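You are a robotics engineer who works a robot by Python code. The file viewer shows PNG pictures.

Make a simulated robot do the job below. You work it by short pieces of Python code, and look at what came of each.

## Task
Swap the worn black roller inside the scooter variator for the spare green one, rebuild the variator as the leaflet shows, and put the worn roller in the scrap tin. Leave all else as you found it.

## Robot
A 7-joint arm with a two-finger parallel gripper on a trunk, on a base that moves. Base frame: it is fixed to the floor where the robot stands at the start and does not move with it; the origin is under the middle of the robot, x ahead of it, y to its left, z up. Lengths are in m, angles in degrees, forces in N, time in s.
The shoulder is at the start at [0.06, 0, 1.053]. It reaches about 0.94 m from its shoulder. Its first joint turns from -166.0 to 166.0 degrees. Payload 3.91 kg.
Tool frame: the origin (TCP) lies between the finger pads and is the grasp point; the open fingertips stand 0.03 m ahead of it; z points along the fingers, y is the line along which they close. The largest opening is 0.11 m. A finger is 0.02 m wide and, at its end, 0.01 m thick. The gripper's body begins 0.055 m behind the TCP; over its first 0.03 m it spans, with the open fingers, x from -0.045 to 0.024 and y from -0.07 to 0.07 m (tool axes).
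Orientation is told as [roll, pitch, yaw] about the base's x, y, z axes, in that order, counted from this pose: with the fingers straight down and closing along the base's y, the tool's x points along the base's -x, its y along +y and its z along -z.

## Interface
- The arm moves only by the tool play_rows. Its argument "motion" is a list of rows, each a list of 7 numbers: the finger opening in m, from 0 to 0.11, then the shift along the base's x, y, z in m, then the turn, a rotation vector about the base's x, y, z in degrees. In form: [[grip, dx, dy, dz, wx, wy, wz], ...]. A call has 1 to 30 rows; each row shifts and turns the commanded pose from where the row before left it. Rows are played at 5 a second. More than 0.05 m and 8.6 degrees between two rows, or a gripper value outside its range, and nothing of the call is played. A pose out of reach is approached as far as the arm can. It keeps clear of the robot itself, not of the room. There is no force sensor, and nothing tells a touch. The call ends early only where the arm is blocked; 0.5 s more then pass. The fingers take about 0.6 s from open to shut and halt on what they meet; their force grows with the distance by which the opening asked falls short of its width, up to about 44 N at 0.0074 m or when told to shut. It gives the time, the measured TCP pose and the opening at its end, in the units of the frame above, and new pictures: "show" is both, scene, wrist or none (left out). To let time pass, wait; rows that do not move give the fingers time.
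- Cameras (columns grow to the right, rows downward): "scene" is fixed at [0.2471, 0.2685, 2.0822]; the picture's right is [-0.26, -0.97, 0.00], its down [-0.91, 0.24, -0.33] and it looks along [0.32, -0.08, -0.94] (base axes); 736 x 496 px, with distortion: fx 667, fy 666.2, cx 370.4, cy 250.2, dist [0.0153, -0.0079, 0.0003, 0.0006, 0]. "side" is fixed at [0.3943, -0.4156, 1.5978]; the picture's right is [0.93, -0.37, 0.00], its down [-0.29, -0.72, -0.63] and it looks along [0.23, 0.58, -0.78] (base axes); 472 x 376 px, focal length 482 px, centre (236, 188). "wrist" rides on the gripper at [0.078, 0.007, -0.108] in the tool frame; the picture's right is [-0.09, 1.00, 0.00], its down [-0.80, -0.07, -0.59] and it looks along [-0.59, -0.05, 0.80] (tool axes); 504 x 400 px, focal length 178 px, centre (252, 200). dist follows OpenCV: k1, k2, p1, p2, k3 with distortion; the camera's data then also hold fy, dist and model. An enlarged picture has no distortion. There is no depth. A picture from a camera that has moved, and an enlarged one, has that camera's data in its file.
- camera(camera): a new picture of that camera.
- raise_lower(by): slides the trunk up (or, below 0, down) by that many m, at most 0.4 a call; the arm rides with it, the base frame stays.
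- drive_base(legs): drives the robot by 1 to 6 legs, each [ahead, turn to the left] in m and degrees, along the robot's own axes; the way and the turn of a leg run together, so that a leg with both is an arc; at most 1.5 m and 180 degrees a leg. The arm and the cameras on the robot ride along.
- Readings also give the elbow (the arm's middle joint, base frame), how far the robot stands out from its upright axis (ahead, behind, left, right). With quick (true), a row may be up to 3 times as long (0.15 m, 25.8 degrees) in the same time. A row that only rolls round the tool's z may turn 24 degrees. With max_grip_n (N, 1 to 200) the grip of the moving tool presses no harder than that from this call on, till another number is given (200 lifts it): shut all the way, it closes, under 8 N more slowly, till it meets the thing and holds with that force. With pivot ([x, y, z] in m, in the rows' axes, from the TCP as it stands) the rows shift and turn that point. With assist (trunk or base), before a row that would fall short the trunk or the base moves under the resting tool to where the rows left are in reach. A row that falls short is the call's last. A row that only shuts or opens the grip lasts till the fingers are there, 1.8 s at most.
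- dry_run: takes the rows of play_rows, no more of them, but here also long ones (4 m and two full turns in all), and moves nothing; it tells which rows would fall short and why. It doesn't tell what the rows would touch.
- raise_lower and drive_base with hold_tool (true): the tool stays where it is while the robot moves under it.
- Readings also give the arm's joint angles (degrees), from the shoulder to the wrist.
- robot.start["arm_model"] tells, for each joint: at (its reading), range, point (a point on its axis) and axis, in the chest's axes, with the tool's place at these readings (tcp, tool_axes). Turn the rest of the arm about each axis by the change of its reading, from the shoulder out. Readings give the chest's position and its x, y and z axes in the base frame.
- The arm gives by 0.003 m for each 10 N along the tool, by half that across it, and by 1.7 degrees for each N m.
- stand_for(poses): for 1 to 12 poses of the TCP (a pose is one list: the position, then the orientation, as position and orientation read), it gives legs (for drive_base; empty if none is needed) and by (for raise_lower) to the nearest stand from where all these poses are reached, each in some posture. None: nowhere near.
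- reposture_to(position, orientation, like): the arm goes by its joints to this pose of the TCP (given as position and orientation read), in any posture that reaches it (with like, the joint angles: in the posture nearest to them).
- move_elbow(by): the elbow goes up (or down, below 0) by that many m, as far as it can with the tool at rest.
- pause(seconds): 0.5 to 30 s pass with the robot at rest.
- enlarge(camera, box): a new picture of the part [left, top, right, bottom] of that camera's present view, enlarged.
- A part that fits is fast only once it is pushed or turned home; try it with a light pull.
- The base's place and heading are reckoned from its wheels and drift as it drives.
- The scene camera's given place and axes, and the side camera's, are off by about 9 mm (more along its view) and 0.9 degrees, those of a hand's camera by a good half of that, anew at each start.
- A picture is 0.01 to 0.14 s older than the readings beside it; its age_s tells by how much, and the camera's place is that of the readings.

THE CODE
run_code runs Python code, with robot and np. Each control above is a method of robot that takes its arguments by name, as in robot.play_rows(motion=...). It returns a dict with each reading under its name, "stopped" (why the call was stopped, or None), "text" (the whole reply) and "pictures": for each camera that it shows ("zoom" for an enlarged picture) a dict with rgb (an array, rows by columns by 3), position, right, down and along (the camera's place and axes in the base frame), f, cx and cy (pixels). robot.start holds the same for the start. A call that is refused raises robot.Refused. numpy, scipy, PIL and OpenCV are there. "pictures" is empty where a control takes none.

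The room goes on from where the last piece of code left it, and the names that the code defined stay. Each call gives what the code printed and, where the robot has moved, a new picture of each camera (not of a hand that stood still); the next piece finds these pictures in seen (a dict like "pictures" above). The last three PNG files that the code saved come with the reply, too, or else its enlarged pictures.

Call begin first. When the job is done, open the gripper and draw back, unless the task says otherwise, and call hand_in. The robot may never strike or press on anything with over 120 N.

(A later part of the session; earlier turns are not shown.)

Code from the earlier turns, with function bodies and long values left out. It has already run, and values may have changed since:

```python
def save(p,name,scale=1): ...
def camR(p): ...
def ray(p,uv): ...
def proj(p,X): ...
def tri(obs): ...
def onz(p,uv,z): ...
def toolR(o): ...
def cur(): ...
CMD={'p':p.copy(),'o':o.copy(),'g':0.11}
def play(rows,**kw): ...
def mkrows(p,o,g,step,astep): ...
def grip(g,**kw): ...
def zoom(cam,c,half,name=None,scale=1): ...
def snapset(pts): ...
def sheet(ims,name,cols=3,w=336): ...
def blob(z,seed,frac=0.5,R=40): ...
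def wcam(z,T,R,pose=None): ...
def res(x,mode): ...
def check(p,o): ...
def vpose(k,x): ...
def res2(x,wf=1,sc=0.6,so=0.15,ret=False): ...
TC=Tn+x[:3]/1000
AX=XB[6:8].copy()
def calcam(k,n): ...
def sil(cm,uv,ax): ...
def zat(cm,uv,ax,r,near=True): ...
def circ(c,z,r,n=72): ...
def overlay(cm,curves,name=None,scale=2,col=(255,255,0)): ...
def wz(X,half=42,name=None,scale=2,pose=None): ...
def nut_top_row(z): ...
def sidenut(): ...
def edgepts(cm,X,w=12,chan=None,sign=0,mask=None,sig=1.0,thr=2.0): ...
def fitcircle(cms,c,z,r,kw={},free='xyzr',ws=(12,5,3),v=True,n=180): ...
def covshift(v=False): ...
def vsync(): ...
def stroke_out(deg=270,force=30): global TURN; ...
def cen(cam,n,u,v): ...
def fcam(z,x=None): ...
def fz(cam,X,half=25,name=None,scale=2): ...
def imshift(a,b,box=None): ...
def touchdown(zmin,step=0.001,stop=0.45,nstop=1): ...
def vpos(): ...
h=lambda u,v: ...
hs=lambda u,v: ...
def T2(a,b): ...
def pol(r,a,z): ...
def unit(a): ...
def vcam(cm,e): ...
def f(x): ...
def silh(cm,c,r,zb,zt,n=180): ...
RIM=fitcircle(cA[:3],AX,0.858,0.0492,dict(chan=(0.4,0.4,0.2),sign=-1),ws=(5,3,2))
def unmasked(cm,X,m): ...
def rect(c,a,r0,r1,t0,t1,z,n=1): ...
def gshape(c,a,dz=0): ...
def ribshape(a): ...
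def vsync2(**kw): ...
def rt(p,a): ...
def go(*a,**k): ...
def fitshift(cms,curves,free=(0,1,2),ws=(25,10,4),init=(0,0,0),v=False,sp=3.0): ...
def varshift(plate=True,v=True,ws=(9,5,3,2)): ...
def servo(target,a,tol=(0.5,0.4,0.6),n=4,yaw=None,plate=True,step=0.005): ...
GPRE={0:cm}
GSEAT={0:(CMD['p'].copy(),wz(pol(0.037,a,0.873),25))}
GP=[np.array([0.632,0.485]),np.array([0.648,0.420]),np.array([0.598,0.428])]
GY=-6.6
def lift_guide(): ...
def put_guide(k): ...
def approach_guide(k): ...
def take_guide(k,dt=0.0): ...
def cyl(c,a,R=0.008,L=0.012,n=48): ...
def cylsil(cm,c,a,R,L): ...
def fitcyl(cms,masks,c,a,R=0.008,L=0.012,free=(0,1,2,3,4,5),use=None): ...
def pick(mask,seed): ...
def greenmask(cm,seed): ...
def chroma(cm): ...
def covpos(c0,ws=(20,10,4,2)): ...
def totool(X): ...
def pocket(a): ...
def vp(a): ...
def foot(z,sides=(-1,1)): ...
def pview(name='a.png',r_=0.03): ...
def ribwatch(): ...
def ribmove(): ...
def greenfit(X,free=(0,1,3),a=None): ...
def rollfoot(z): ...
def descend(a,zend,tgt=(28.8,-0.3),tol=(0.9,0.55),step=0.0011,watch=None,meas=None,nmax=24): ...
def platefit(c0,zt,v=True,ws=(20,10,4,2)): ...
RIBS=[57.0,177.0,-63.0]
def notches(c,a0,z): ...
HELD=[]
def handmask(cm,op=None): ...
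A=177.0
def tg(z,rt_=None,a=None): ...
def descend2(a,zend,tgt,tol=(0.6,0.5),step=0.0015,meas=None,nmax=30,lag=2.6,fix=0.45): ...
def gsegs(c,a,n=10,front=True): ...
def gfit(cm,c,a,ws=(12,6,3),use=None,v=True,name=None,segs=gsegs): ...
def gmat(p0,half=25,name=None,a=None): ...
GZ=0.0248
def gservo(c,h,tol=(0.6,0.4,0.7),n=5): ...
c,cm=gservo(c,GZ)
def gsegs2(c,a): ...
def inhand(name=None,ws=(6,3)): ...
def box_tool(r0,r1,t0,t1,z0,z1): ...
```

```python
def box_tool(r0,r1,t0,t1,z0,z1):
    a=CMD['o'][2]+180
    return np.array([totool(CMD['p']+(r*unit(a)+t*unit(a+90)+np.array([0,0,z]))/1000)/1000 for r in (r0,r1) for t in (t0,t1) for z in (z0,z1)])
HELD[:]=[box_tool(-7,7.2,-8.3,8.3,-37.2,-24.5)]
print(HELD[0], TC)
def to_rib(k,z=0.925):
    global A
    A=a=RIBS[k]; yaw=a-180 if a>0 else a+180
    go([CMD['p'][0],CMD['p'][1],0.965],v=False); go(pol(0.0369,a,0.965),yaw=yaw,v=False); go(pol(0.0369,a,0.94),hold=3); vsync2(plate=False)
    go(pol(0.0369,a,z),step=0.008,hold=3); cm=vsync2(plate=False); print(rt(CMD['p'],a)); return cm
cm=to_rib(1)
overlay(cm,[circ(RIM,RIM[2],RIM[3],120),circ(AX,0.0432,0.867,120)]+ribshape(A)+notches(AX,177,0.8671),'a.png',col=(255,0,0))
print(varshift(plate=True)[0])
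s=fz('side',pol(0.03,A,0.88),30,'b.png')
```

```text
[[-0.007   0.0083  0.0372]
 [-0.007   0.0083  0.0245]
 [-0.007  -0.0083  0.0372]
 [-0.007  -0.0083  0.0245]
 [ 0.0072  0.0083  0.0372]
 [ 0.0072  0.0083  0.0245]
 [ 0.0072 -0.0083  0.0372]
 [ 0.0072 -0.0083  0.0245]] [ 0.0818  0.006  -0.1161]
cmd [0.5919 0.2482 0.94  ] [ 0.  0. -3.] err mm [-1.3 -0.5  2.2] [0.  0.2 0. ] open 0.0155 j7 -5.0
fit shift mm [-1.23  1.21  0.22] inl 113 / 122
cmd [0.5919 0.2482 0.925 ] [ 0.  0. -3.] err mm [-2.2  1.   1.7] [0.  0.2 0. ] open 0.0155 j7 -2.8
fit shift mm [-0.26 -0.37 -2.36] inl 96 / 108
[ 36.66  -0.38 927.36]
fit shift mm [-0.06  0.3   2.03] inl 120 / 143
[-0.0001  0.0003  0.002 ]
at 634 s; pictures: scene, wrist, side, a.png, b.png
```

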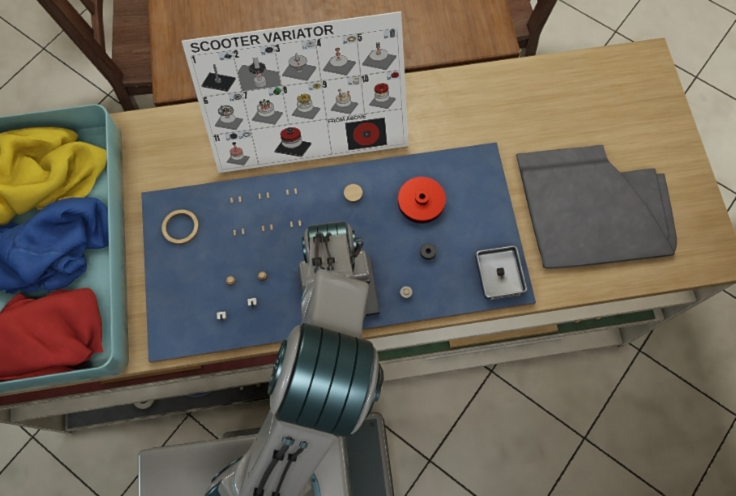

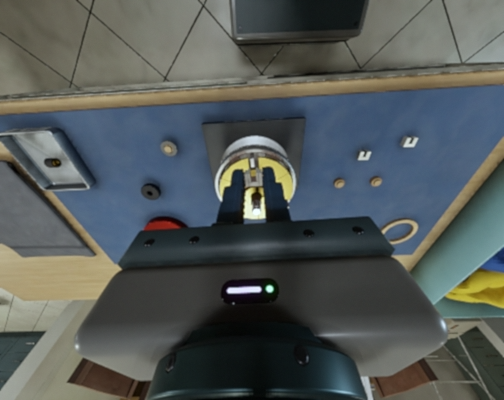

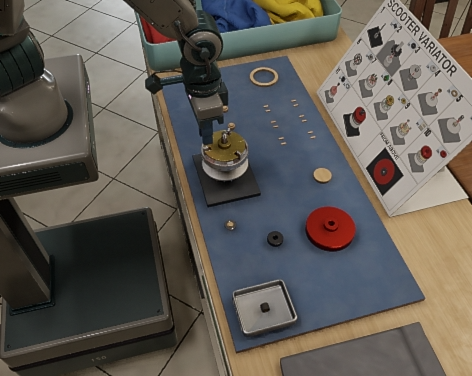

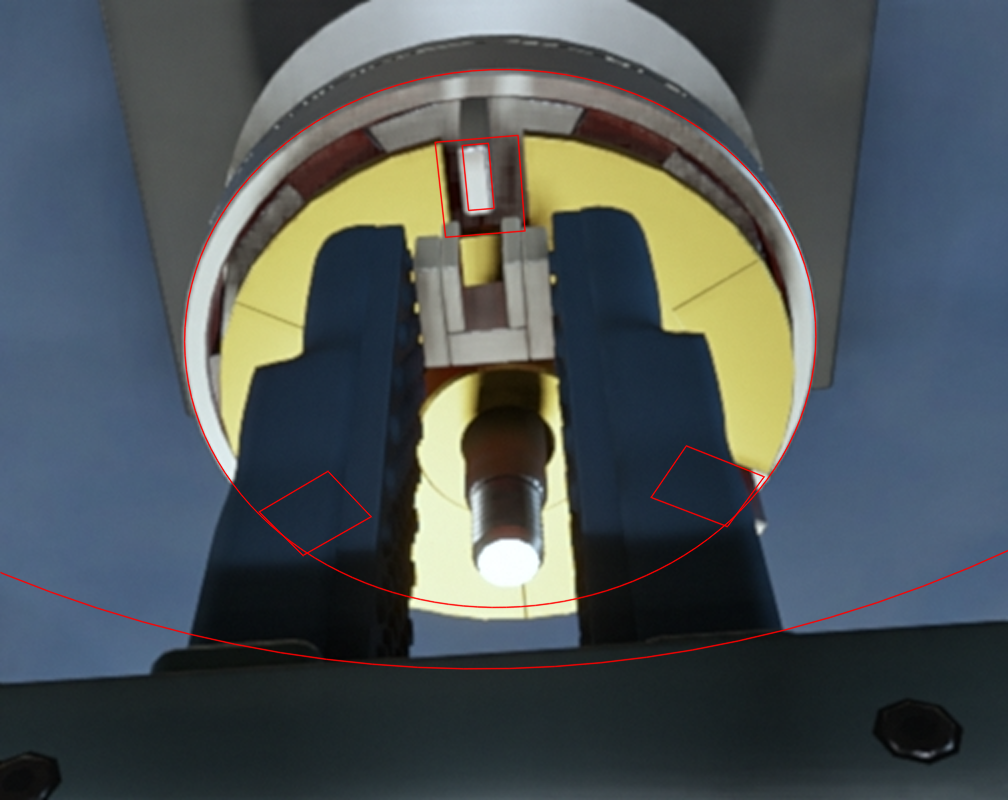

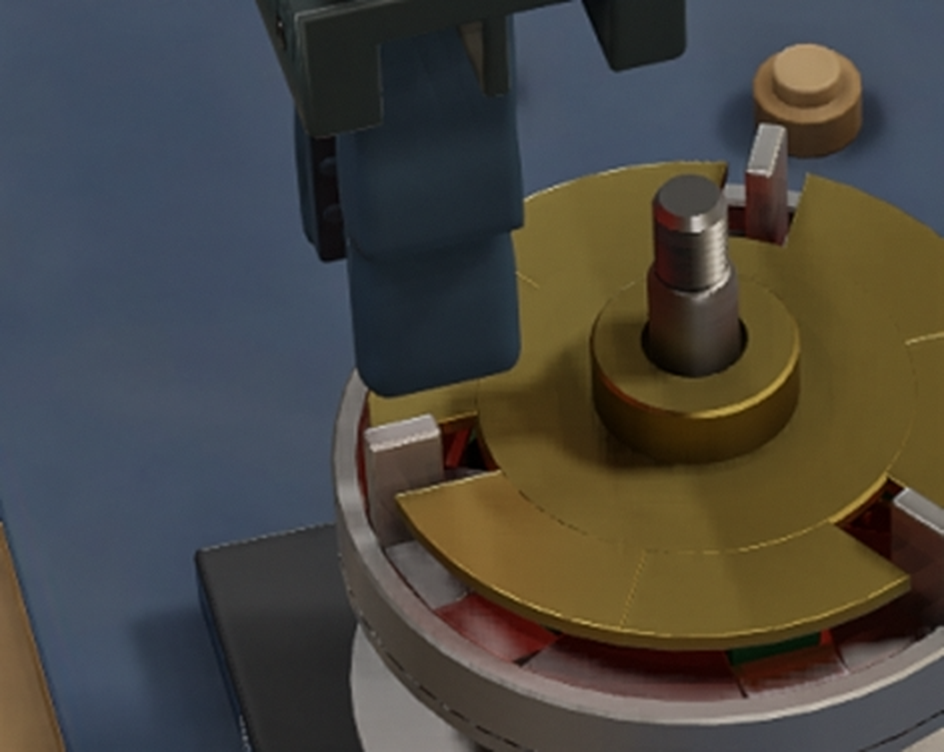

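```python
def line(a,p,q,n=8): return np.array([pol(r/1000,a,z)+t/1000*unit(a+90) for r,t,z in np.linspace(p,q,n)])
def edgeoff(cm,a,p,q,axis,w=12,**kw):
    "offset (mm along r(0) or t(1)) of the image edge from a model line"
    X=line(a,p,q); i,qq,n=edgepts(cm,X,w=w,**kw)
    if len(i)<3: return np.nan
    d=unit(a+90*axis)/1000; per=np.sum((proj(cm,X[i]+d)-proj(cm,X[i]))*n,1)
    return float(np.median(np.sum((qq-proj(cm,X[i]))*n,1)/per))
def ribnotch(a,rmin=37,name=None,d=None):
    if d is None: d,_=varshift(plate=False,v=False)
    cm=wz(pol(0.039,a,0.871)+d,20); cm['position']=cm['position']-d
    Y=dict(chan=(0.4,0.4,0.2)); G=dict(chan=(0.4,0.6,-1.0))
    r1=edgeoff(cm,a,(max(rmin,37),1.7,0.8731),(44.3,1.7,0.8731),1,w=14,**Y); r2=edgeoff(cm,a,(max(rmin,37),-1.7,0.8731),(44.3,-1.7,0.8731),1,w=14,**Y)
    n1=edgeoff(cm,a,(rmin,5.55,0.8671),(42.2,5.55,0.8671),1,w=18,**G); n2=edgeoff(cm,a,(rmin,-5.55,0.8671),(42.2,-5.55,0.8671),1,w=18,**G)
    print('rib t',np.round([r1,r2],2),'notch t',np.round([n1,n2],2),'hand',rt(CMD['p']-d,a))
    if name: overlay(cm,ribshape(a)+[rect(AX,a,0.0291,0.0432,-0.00555,0.00555,0.8671)],name,col=(255,0,0))
    return cm
ribnotch(A,name='a.png')
servo(tg(0.9135,(36.8,0.2)),A,tol=(0.7,0.5,0.8),n=3,plate=False,step=0.004)
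cm=ribnotch(A,rmin=39,name='b.png')
```

```text
rib t [0.55 0.18] notch t [-0.76 -0.71] hand [ 36.69  -0.4  927.39]
  at [ 36.24  -0.33 914.4 ] err [-0.56 -0.53  0.9 ]
  at [ 36.43   0.74 913.25] err [-0.37  0.54 -0.25]
  at [ 37.34   0.52 913.2 ] err [ 0.54  0.32 -0.3 ]
rib t [ 0.54 -0.04] notch t [-0.78 -0.73] hand [ 37.34   0.52 913.23]
at 638 s; pictures: scene, wrist, side, a.png, b.png
```

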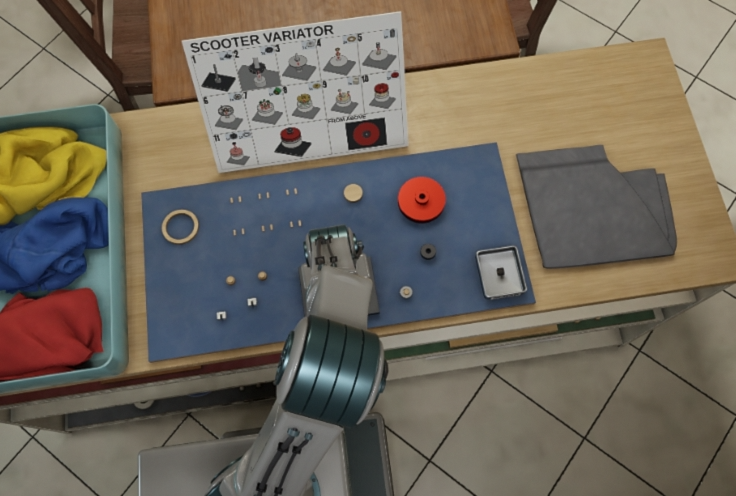

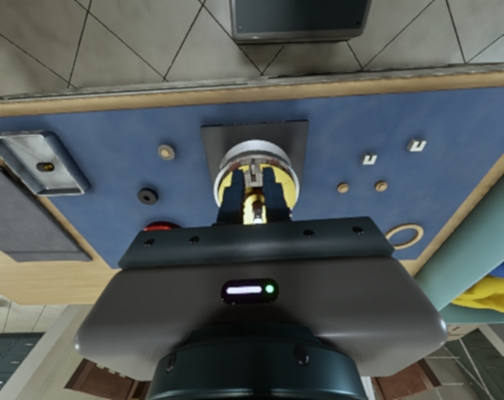

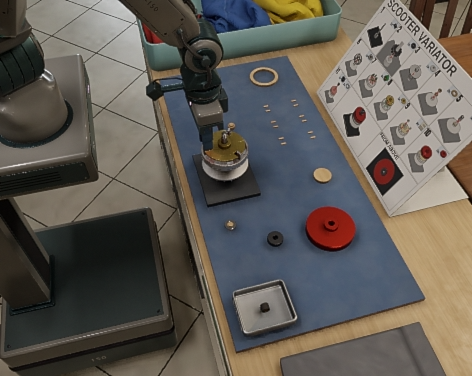

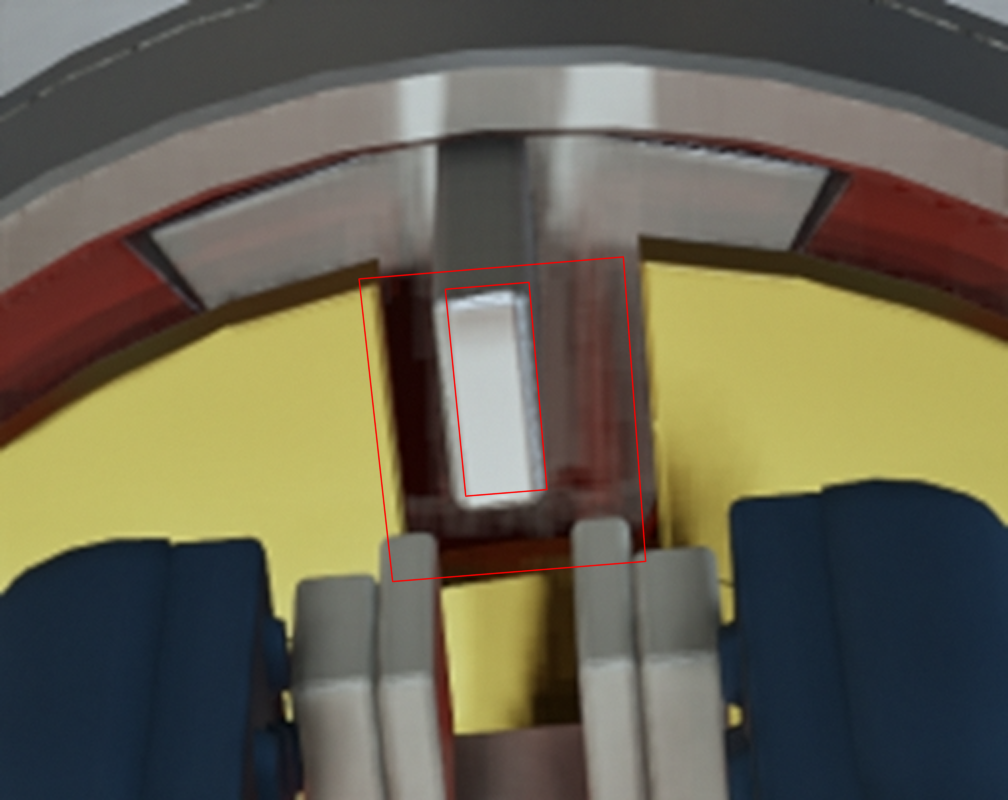

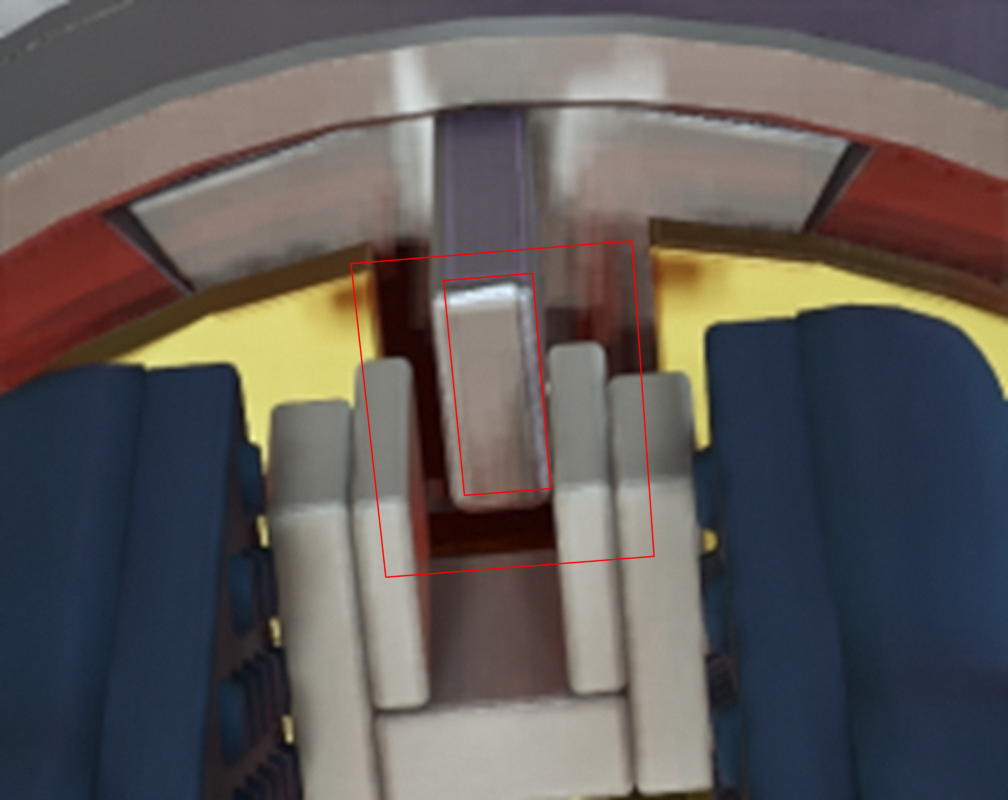

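```python
res=descend2(A,907.3,(36.5,0.1),tol=(0.6,0.4),step=0.0012,lag=2.2)
print(res)
cm=ribnotch(A,rmin=40.5,name='b.png'); inhand()
```

```text
[ 36.89   0.1  913.2 ] [ 37.15  -0.47 914.12]
[ 36.44   0.55 913.2 ] [ 37.15  -0.45 914.14]
[ 36.44   0.55 912.  ] [ 36.35   0.69 911.86]
[ 36.44   0.1  912.  ] [ 36.38   0.73 911.92]
[ 36.44  -0.35 912.  ] [ 37.1   -0.43 911.87]
[ 36.44  -0.35 910.8 ] [ 36.93  -0.36 911.24]
[ 36.44   0.1  910.8 ] [ 37.38   0.57 911.1 ]
[ 35.99  -0.35 910.8 ] [ 37.36   0.57 911.11]
[ 35.99  -0.35 909.6 ] [ 37.17  -0.34 910.08]
[ 35.54   0.09 909.6 ] [ 36.15  -0.16 909.94]
[ 35.54   0.09 908.4 ] [ 36.04  -0.11 908.4 ]
[ 35.54   0.09 907.2 ] [ 36.    -0.09 907.33]
[ 35.54   0.09 906.  ] [ 36.15   0.34 905.82]
('end', array([ 36.15,   0.34, 905.82]))
rib t [0.56 0.78] notch t [-0.52 -0.77] hand [ 36.15   0.34 905.82]
in hand r,t,z [ -0.38  -0.03 -25.65] ang -0.1
at 651 s; pictures: scene, wrist, side, b.png
```

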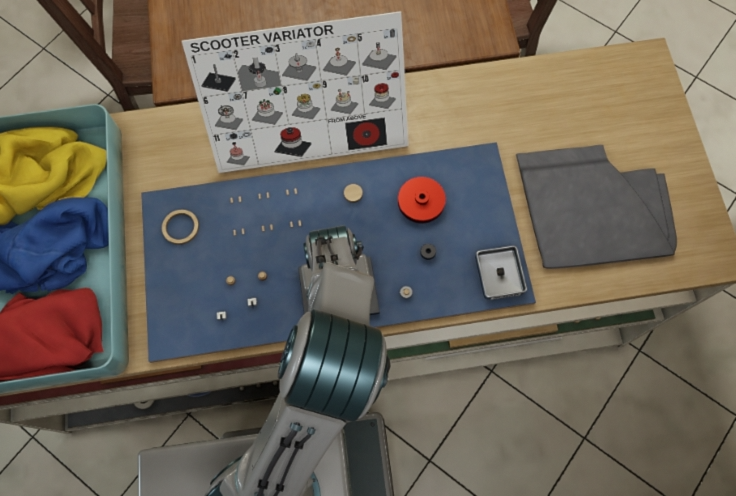

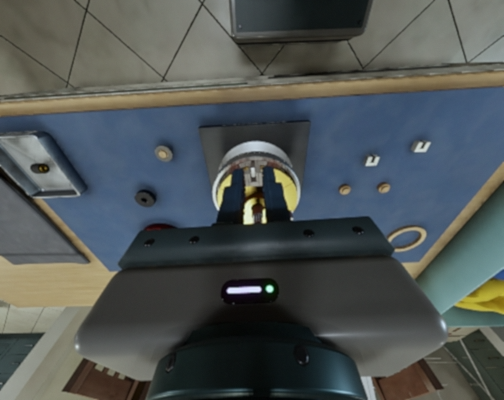

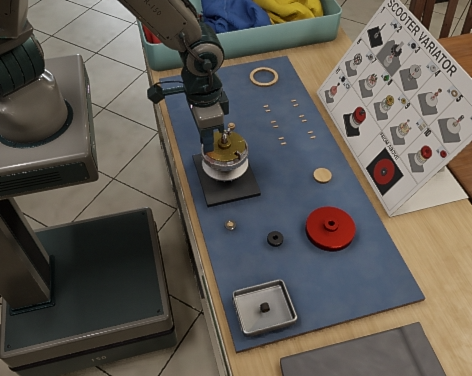

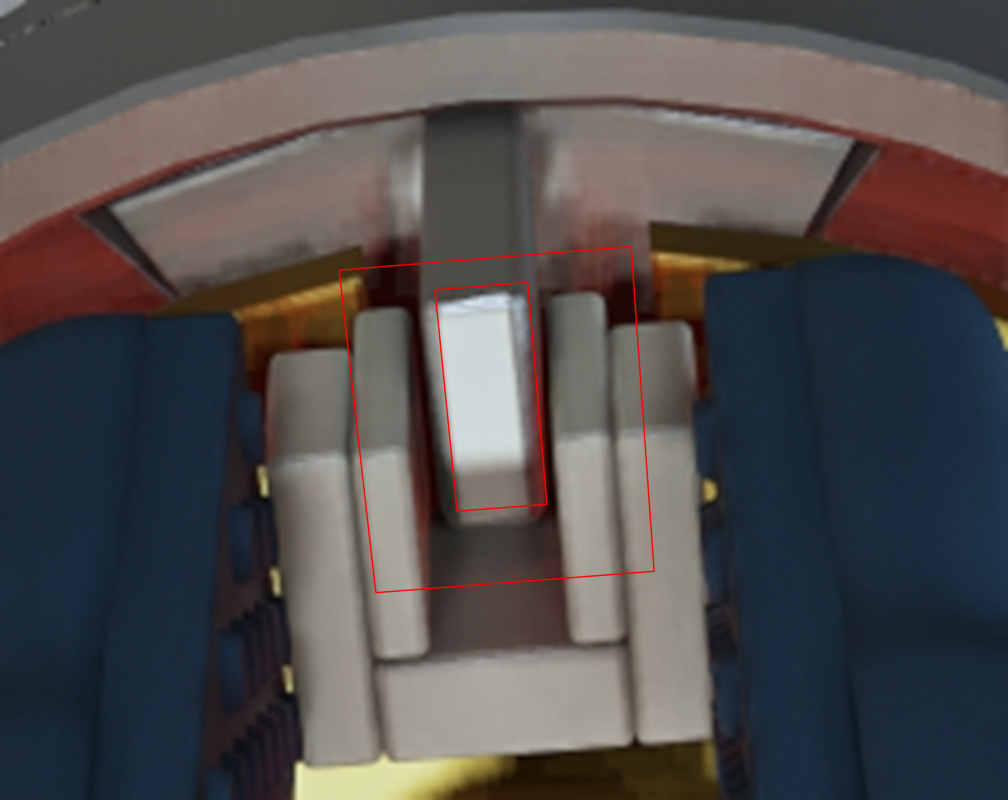

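```python
def align(a,tgt,tol=(0.6,0.35),fix=0.35,n=6,meas=None):
    meas=meas or (lambda: vp(a)); p=meas()
    for i in range(n):
        er,et=p[0]-tgt[0],p[1]-tgt[1]; d=np.zeros(3)
        if abs(et)>tol[1]: d-=np.sign(et)*fix/1000*unit(a+90)
        if abs(er)>tol[0]: d-=np.sign(er)*fix/1000*unit(a)
        if not d.any(): break
        go(d=d,step=0.0008,hold=3,v=False); p=meas(); print(rt(CMD['p'],a),p)
    return p
align(A,(36.5,-0.6))
cm=ribnotch(A,rmin=40.5,name='b.png'); inhand()
```

```text
[ 35.54  -0.26 906.  ] [ 36.    -0.42 907.02]
rib t [-0.19  0.59] notch t [-0.69 -0.65] hand [ 36.    -0.42 907.01]
in hand r,t,z [ -0.31  -0.03 -25.52] ang -0.0
at 652 s; pictures: scene, wrist, side, b.png
```

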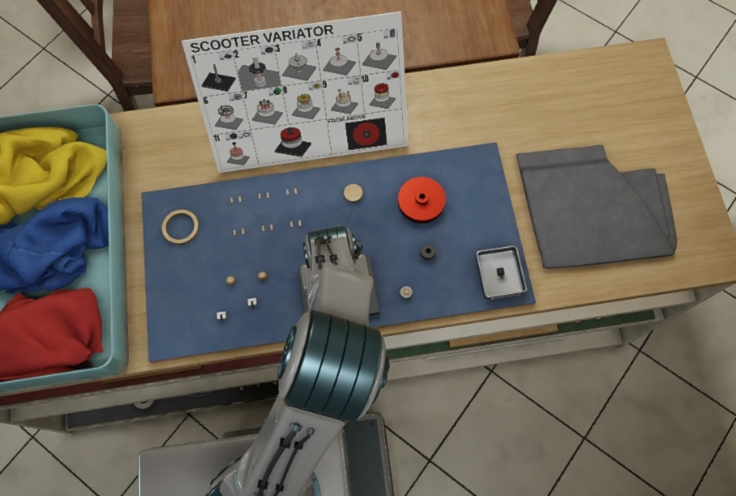

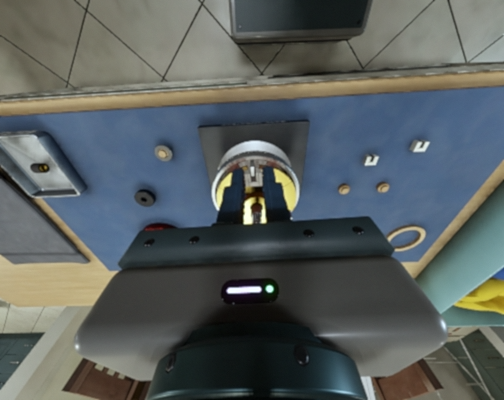

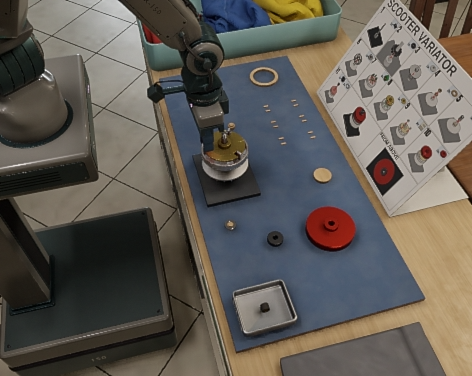

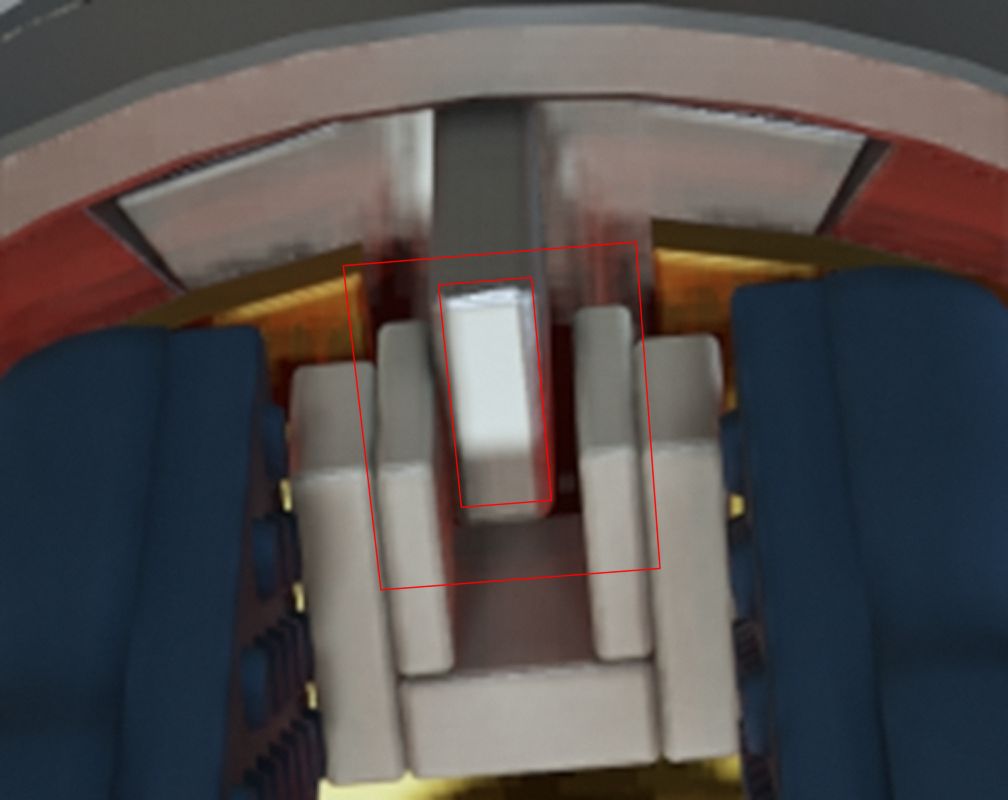

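```python
res=descend2(A,900.9,(36.45,-0.6),tol=(0.6,0.45),step=0.0011,lag=2.4,fix=0.35)
print(res)
cm=ribnotch(A,rmin=40.5,name='b.png'); inhand()
s=fz('side',pol(0.03,A,0.87),25,'a.png')
```

```text
[ 35.54  -0.26 904.9 ] [ 36.15  -0.55 905.11]
[ 35.54  -0.26 903.8 ] [ 36.18  -0.22 904.4 ]
[ 35.54  -0.26 902.7 ] [ 36.09  -0.06 903.55]
[ 35.54  -0.61 902.7 ] [ 36.31   0.02 903.89]
[ 35.54  -0.96 902.7 ] [ 35.96  -0.84 903.62]
[ 35.54  -0.96 901.6 ] [ 35.8   -0.85 903.19]
[ 35.89  -0.96 901.6 ] [ 36.84  -0.96 902.95]
[ 35.89  -0.96 900.5 ] [ 36.81  -0.99 901.79]
[ 35.89  -0.96 899.4 ] [ 36.81  -0.96 900.84]
('end', array([ 36.81,  -0.96, 900.84]))
rib t [-0.33 -0.08] notch t [nan nan] hand [ 36.81  -0.96 900.84]
in hand r,t,z [ -0.47  -0.01 -25.78] ang -0.3
at 661 s; pictures: scene, wrist, side, b.png, a.png
```

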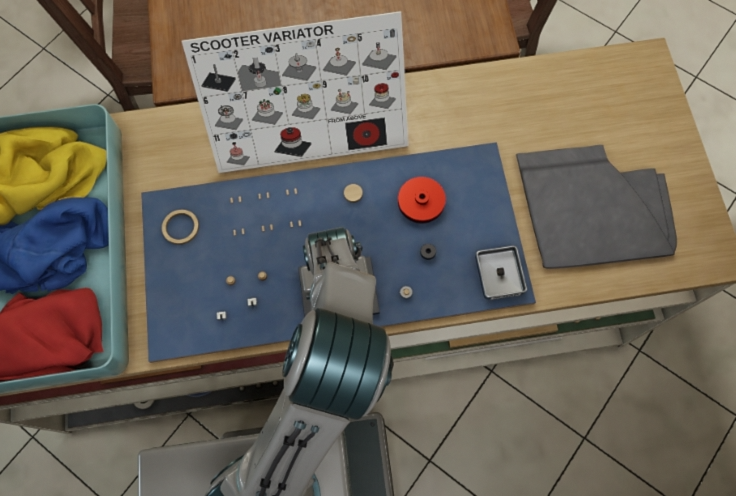

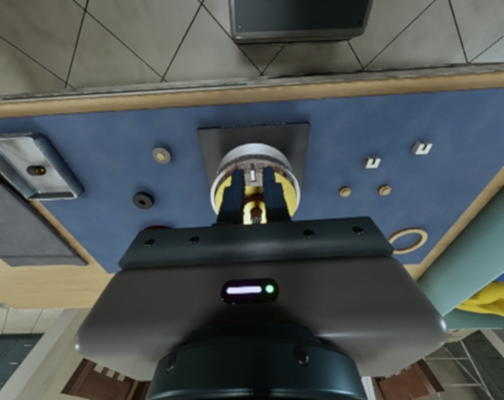

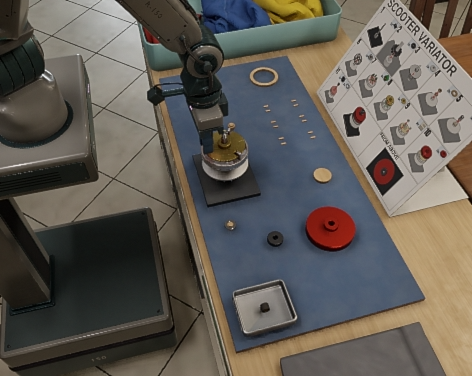

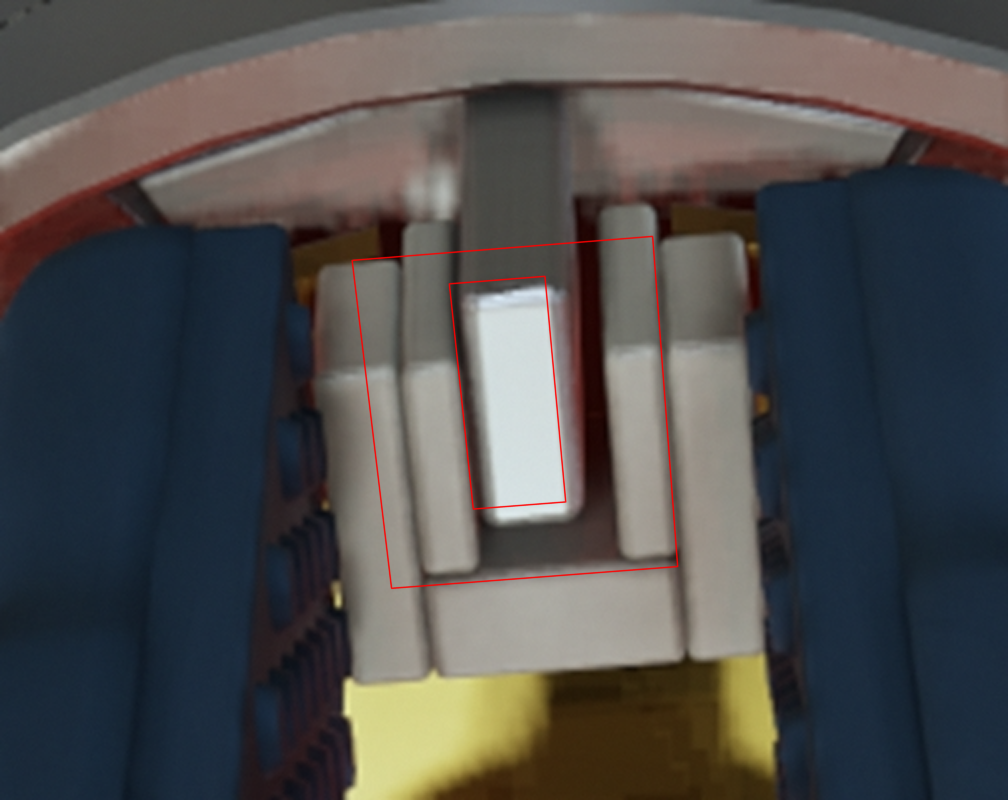

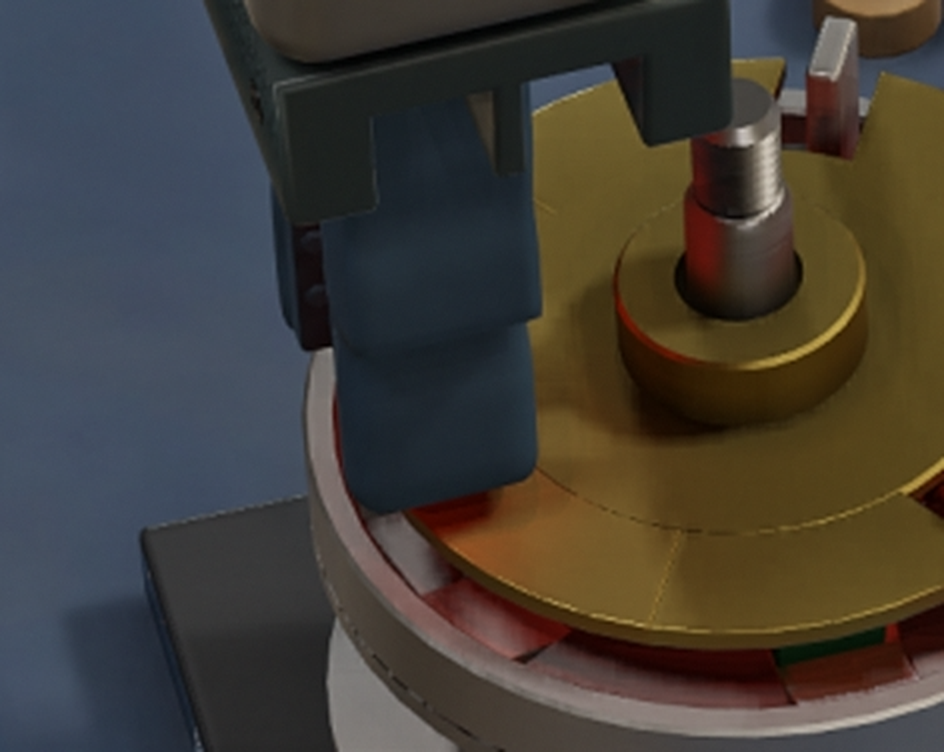

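```python
go(d=[0,0,-0.0008],hold=3,v=False); print(vp(A)); inhand()
grip(0.026); HELD[:]=[]
c1=wz(pol(0.037,A,0.873),25)
go(d=[0,0,0.015],step=0.005,hold=3); cm=vsync2(plate=False)
cm=wz(pol(0.037,A,0.873),25)
c,ga=gfit(cm,pol(0.0369,A,0.8753),A,segs=gsegs2,name='b.png'); print(rt(c,A))
print(type(GSEAT[1]),type(GPRE[1]))
sheet([GPRE[1] if isinstance(GPRE[1],dict) else GPRE[1][-1],c1],'a.png',cols=2,w=600)
```

```text
[ 36.17   0.04 899.86]
in hand r,t,z [ -0.65  -0.01 -26.08] ang 0.2
grip 0.026 -> 0.0264 err mm [-2.1 -0.1 -0.2] None
cmd [0.593  0.2491 0.9136] [ 0.  0. -3.] err mm [-1.2  0.5 -0.4] [0.  0.2 0.3] open 0.0264 j7 -0.6
fit shift mm [ 0.69  0.41 -1.32] inl 85 / 90
guide [591.81 248.4  878.23 176.51] rms 0.75 n 66
[ 37.    -0.2  878.23]
<class 'tuple'> <class 'dict'>
at 664 s; pictures: scene, wrist, side, b.png, a.png
```

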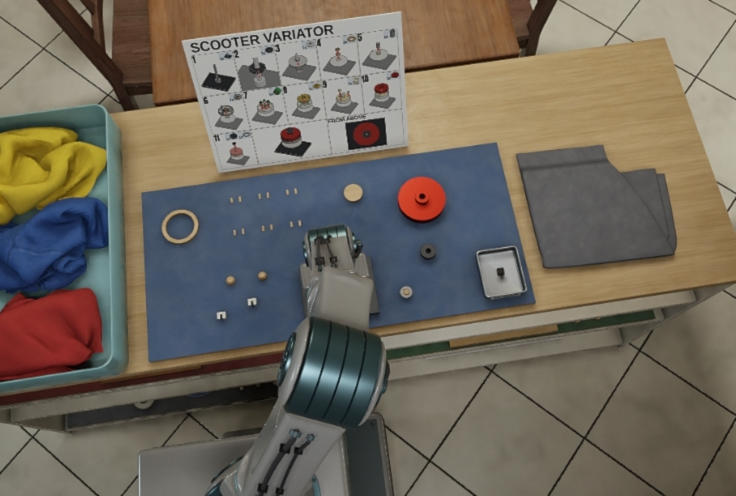

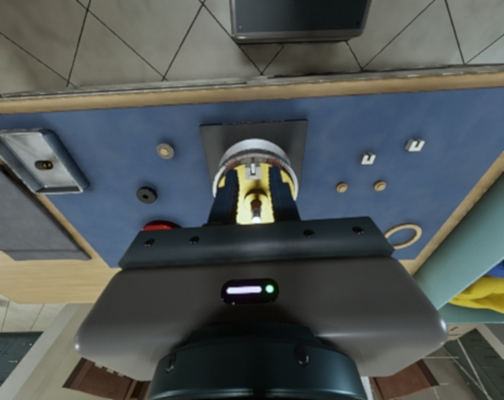

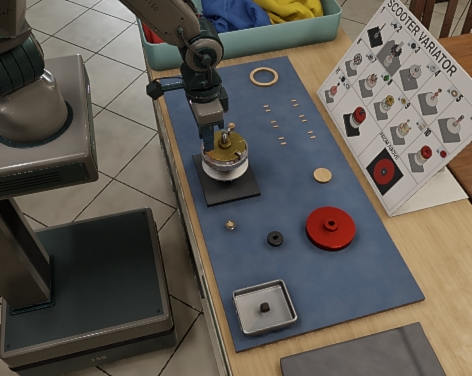

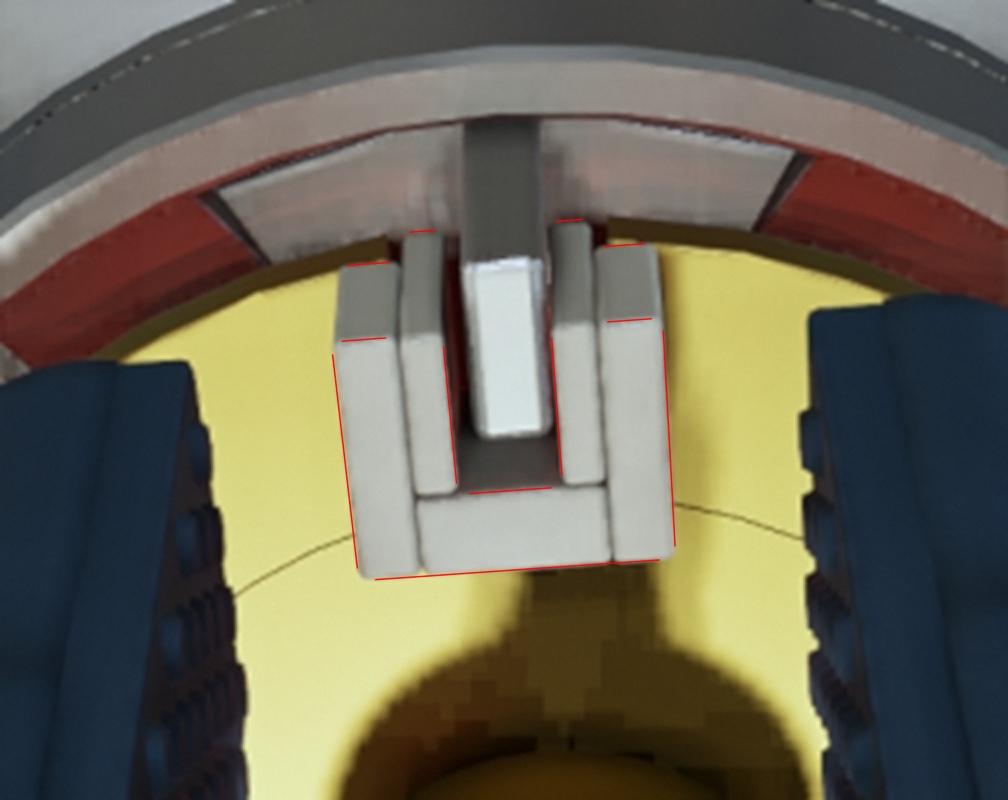

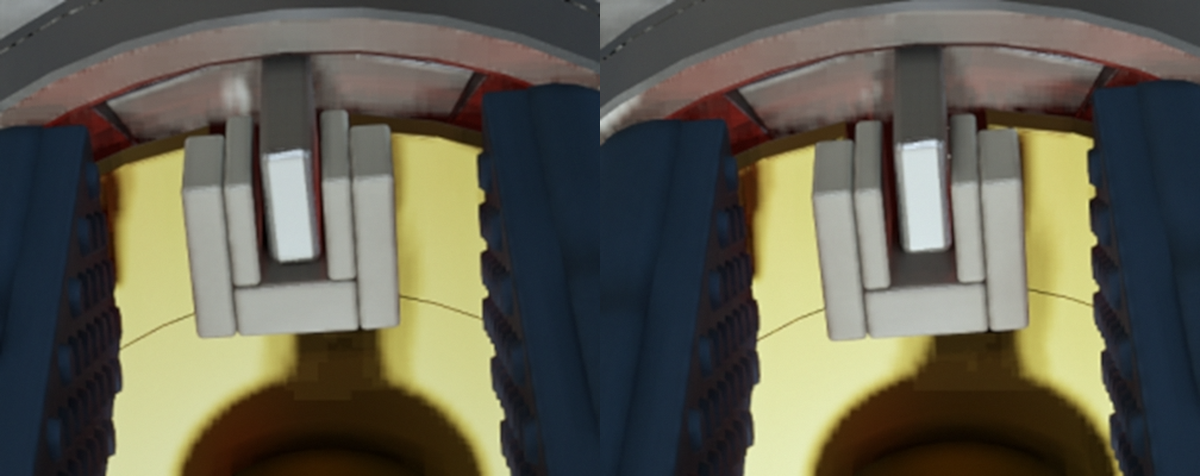

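```python
def fetch_guide(j):
    go([CMD['p'][0],CMD['p'][1],0.965],v=False)
    go([*GP[j][:2],0.965],yaw=GY,g=0.028,v=False)
    go([*GP[j][:2],0.83],hold=3)
    c,ga,cm=gmat(GP[j])
    assert abs((ga-GY)%360-180)<3 and np.linalg.norm(c[:2]-GP[j][:2])<0.006
    c,cm=gservo(c,0.04,tol=(1,1,1.5),n=2)
    c,cm=gservo(c,GZ)
    e0,_=inhand('c.png'); return e0
e0=fetch_guide(1)
s=fz('side',[*AX,0.865],35)
overlay(s,gshape(AX,177),'a.png',col=(255,0,0))
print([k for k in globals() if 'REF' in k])
```

```text
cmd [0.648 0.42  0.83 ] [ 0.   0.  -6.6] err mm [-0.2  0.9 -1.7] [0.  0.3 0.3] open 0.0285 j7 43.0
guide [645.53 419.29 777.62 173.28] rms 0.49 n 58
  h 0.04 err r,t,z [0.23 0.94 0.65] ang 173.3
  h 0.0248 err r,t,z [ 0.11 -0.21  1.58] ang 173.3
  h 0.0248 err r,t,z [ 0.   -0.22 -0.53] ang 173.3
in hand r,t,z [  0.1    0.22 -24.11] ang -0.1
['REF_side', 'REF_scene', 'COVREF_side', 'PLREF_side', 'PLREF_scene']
at 671 s; pictures: scene, wrist, side, c.png, a.png
```

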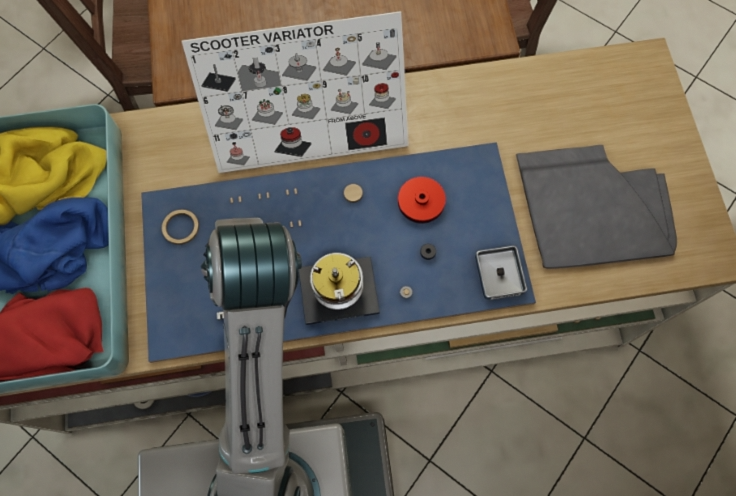

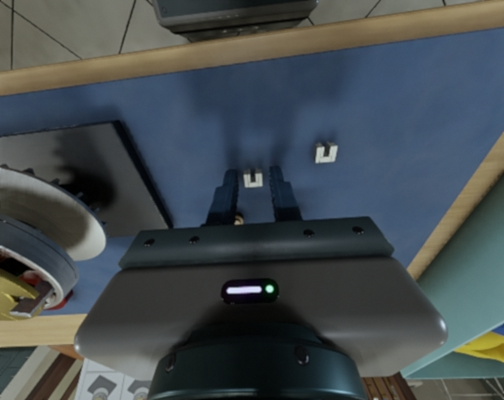

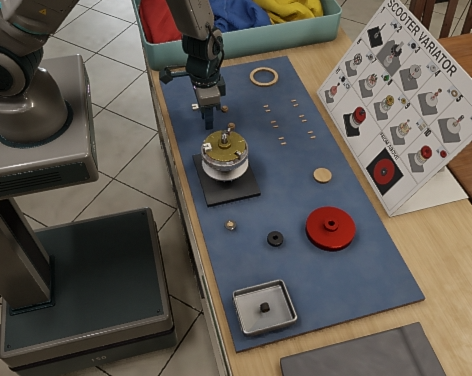

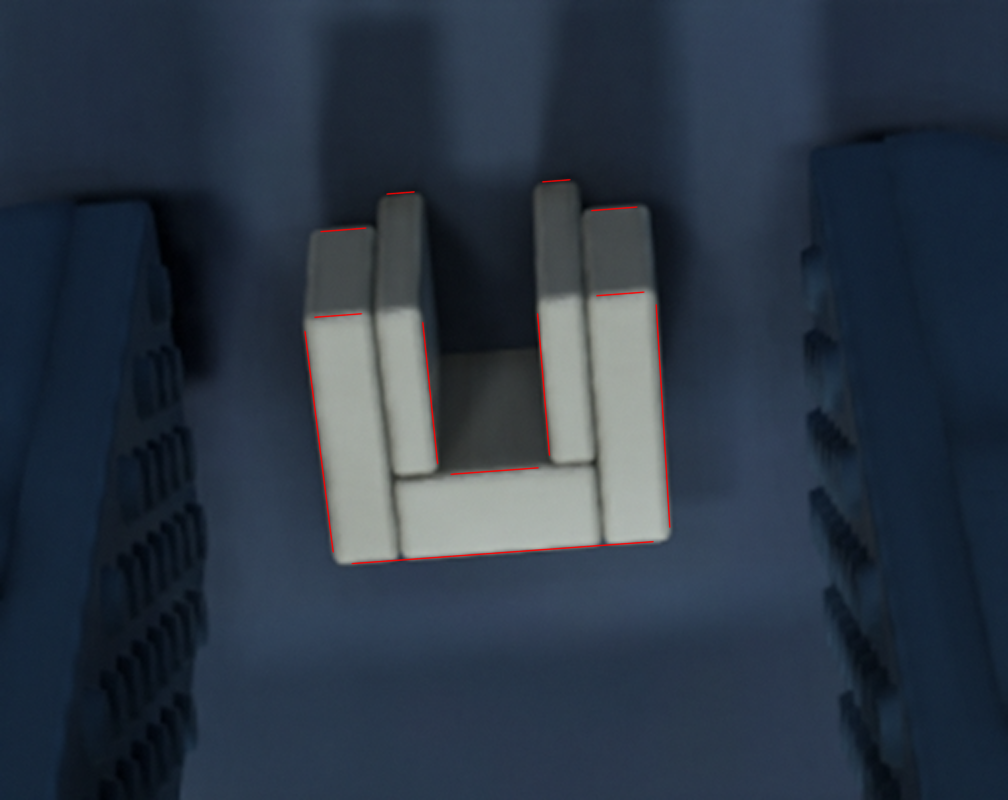

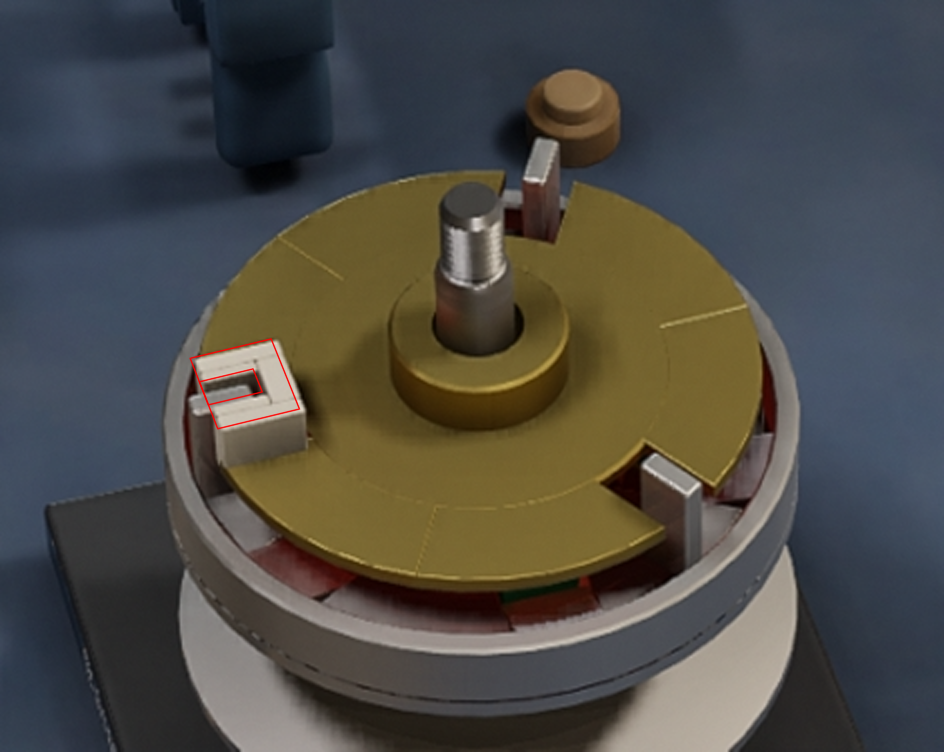

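```python
go(d=[0,0,0.0006],hold=3,v=False); e0,_=inhand()
grip(0.0,max_grip_n=10); e1,_=inhand()
go(d=[0,0,0.02],step=0.008,hold=2); GH,GIM=inhand('a.png')
assert abs(GH[1])<0.5 and np.linalg.norm(GH-e1)<1
HELD[:]=[box_tool(-7,7.2,-8.3,8.3,-37.2,-24.0)]
print(check(pol(0.0369,-63,0.93),[0,0,117]) if False else '')
cm=to_rib(2)
ribnotch(A,name='b.png')
```

```text
in hand r,t,z [  0.19   0.21 -24.07] ang -0.0
grip 0.0 -> 0.0156 err mm [-1.3  1.3 -1.8] None
in hand r,t,z [ -0.18  -0.01 -24.89] ang -0.1
cmd [0.6459 0.42   0.8208] [ 0.   0.  -6.6] err mm [ 0.7  2.2 -1.5] [0.  0.3 0.3] open 0.0156 j7 44.7
in hand r,t,z [ -0.16   0.02 -24.86] ang -0.1

cmd [0.6455 0.2134 0.94  ] [  0.   0. 117.] err mm [-1.2  1.3 -0.8] [-0.3  0.1  0. ] open 0.0156 j7 -102.3
fit shift mm [ 0.99 -1.78  0.46] inl 108 / 113
cmd [0.6455 0.2134 0.925 ] [  0.   0. 117.] err mm [-0.5 -0.8 -1.6] [-0.3  0.1  0. ] open 0.0156 j7 -100.9
fit shift mm [0.44 0.39 0.52] inl 105 / 111
[ 37.05  -0.57 924.48]
rib t [-0.58 -0.42] notch t [0.82 0.84] hand [ 37.05  -0.58 924.48]
at 682 s; pictures: scene, wrist, side, a.png, b.png
```

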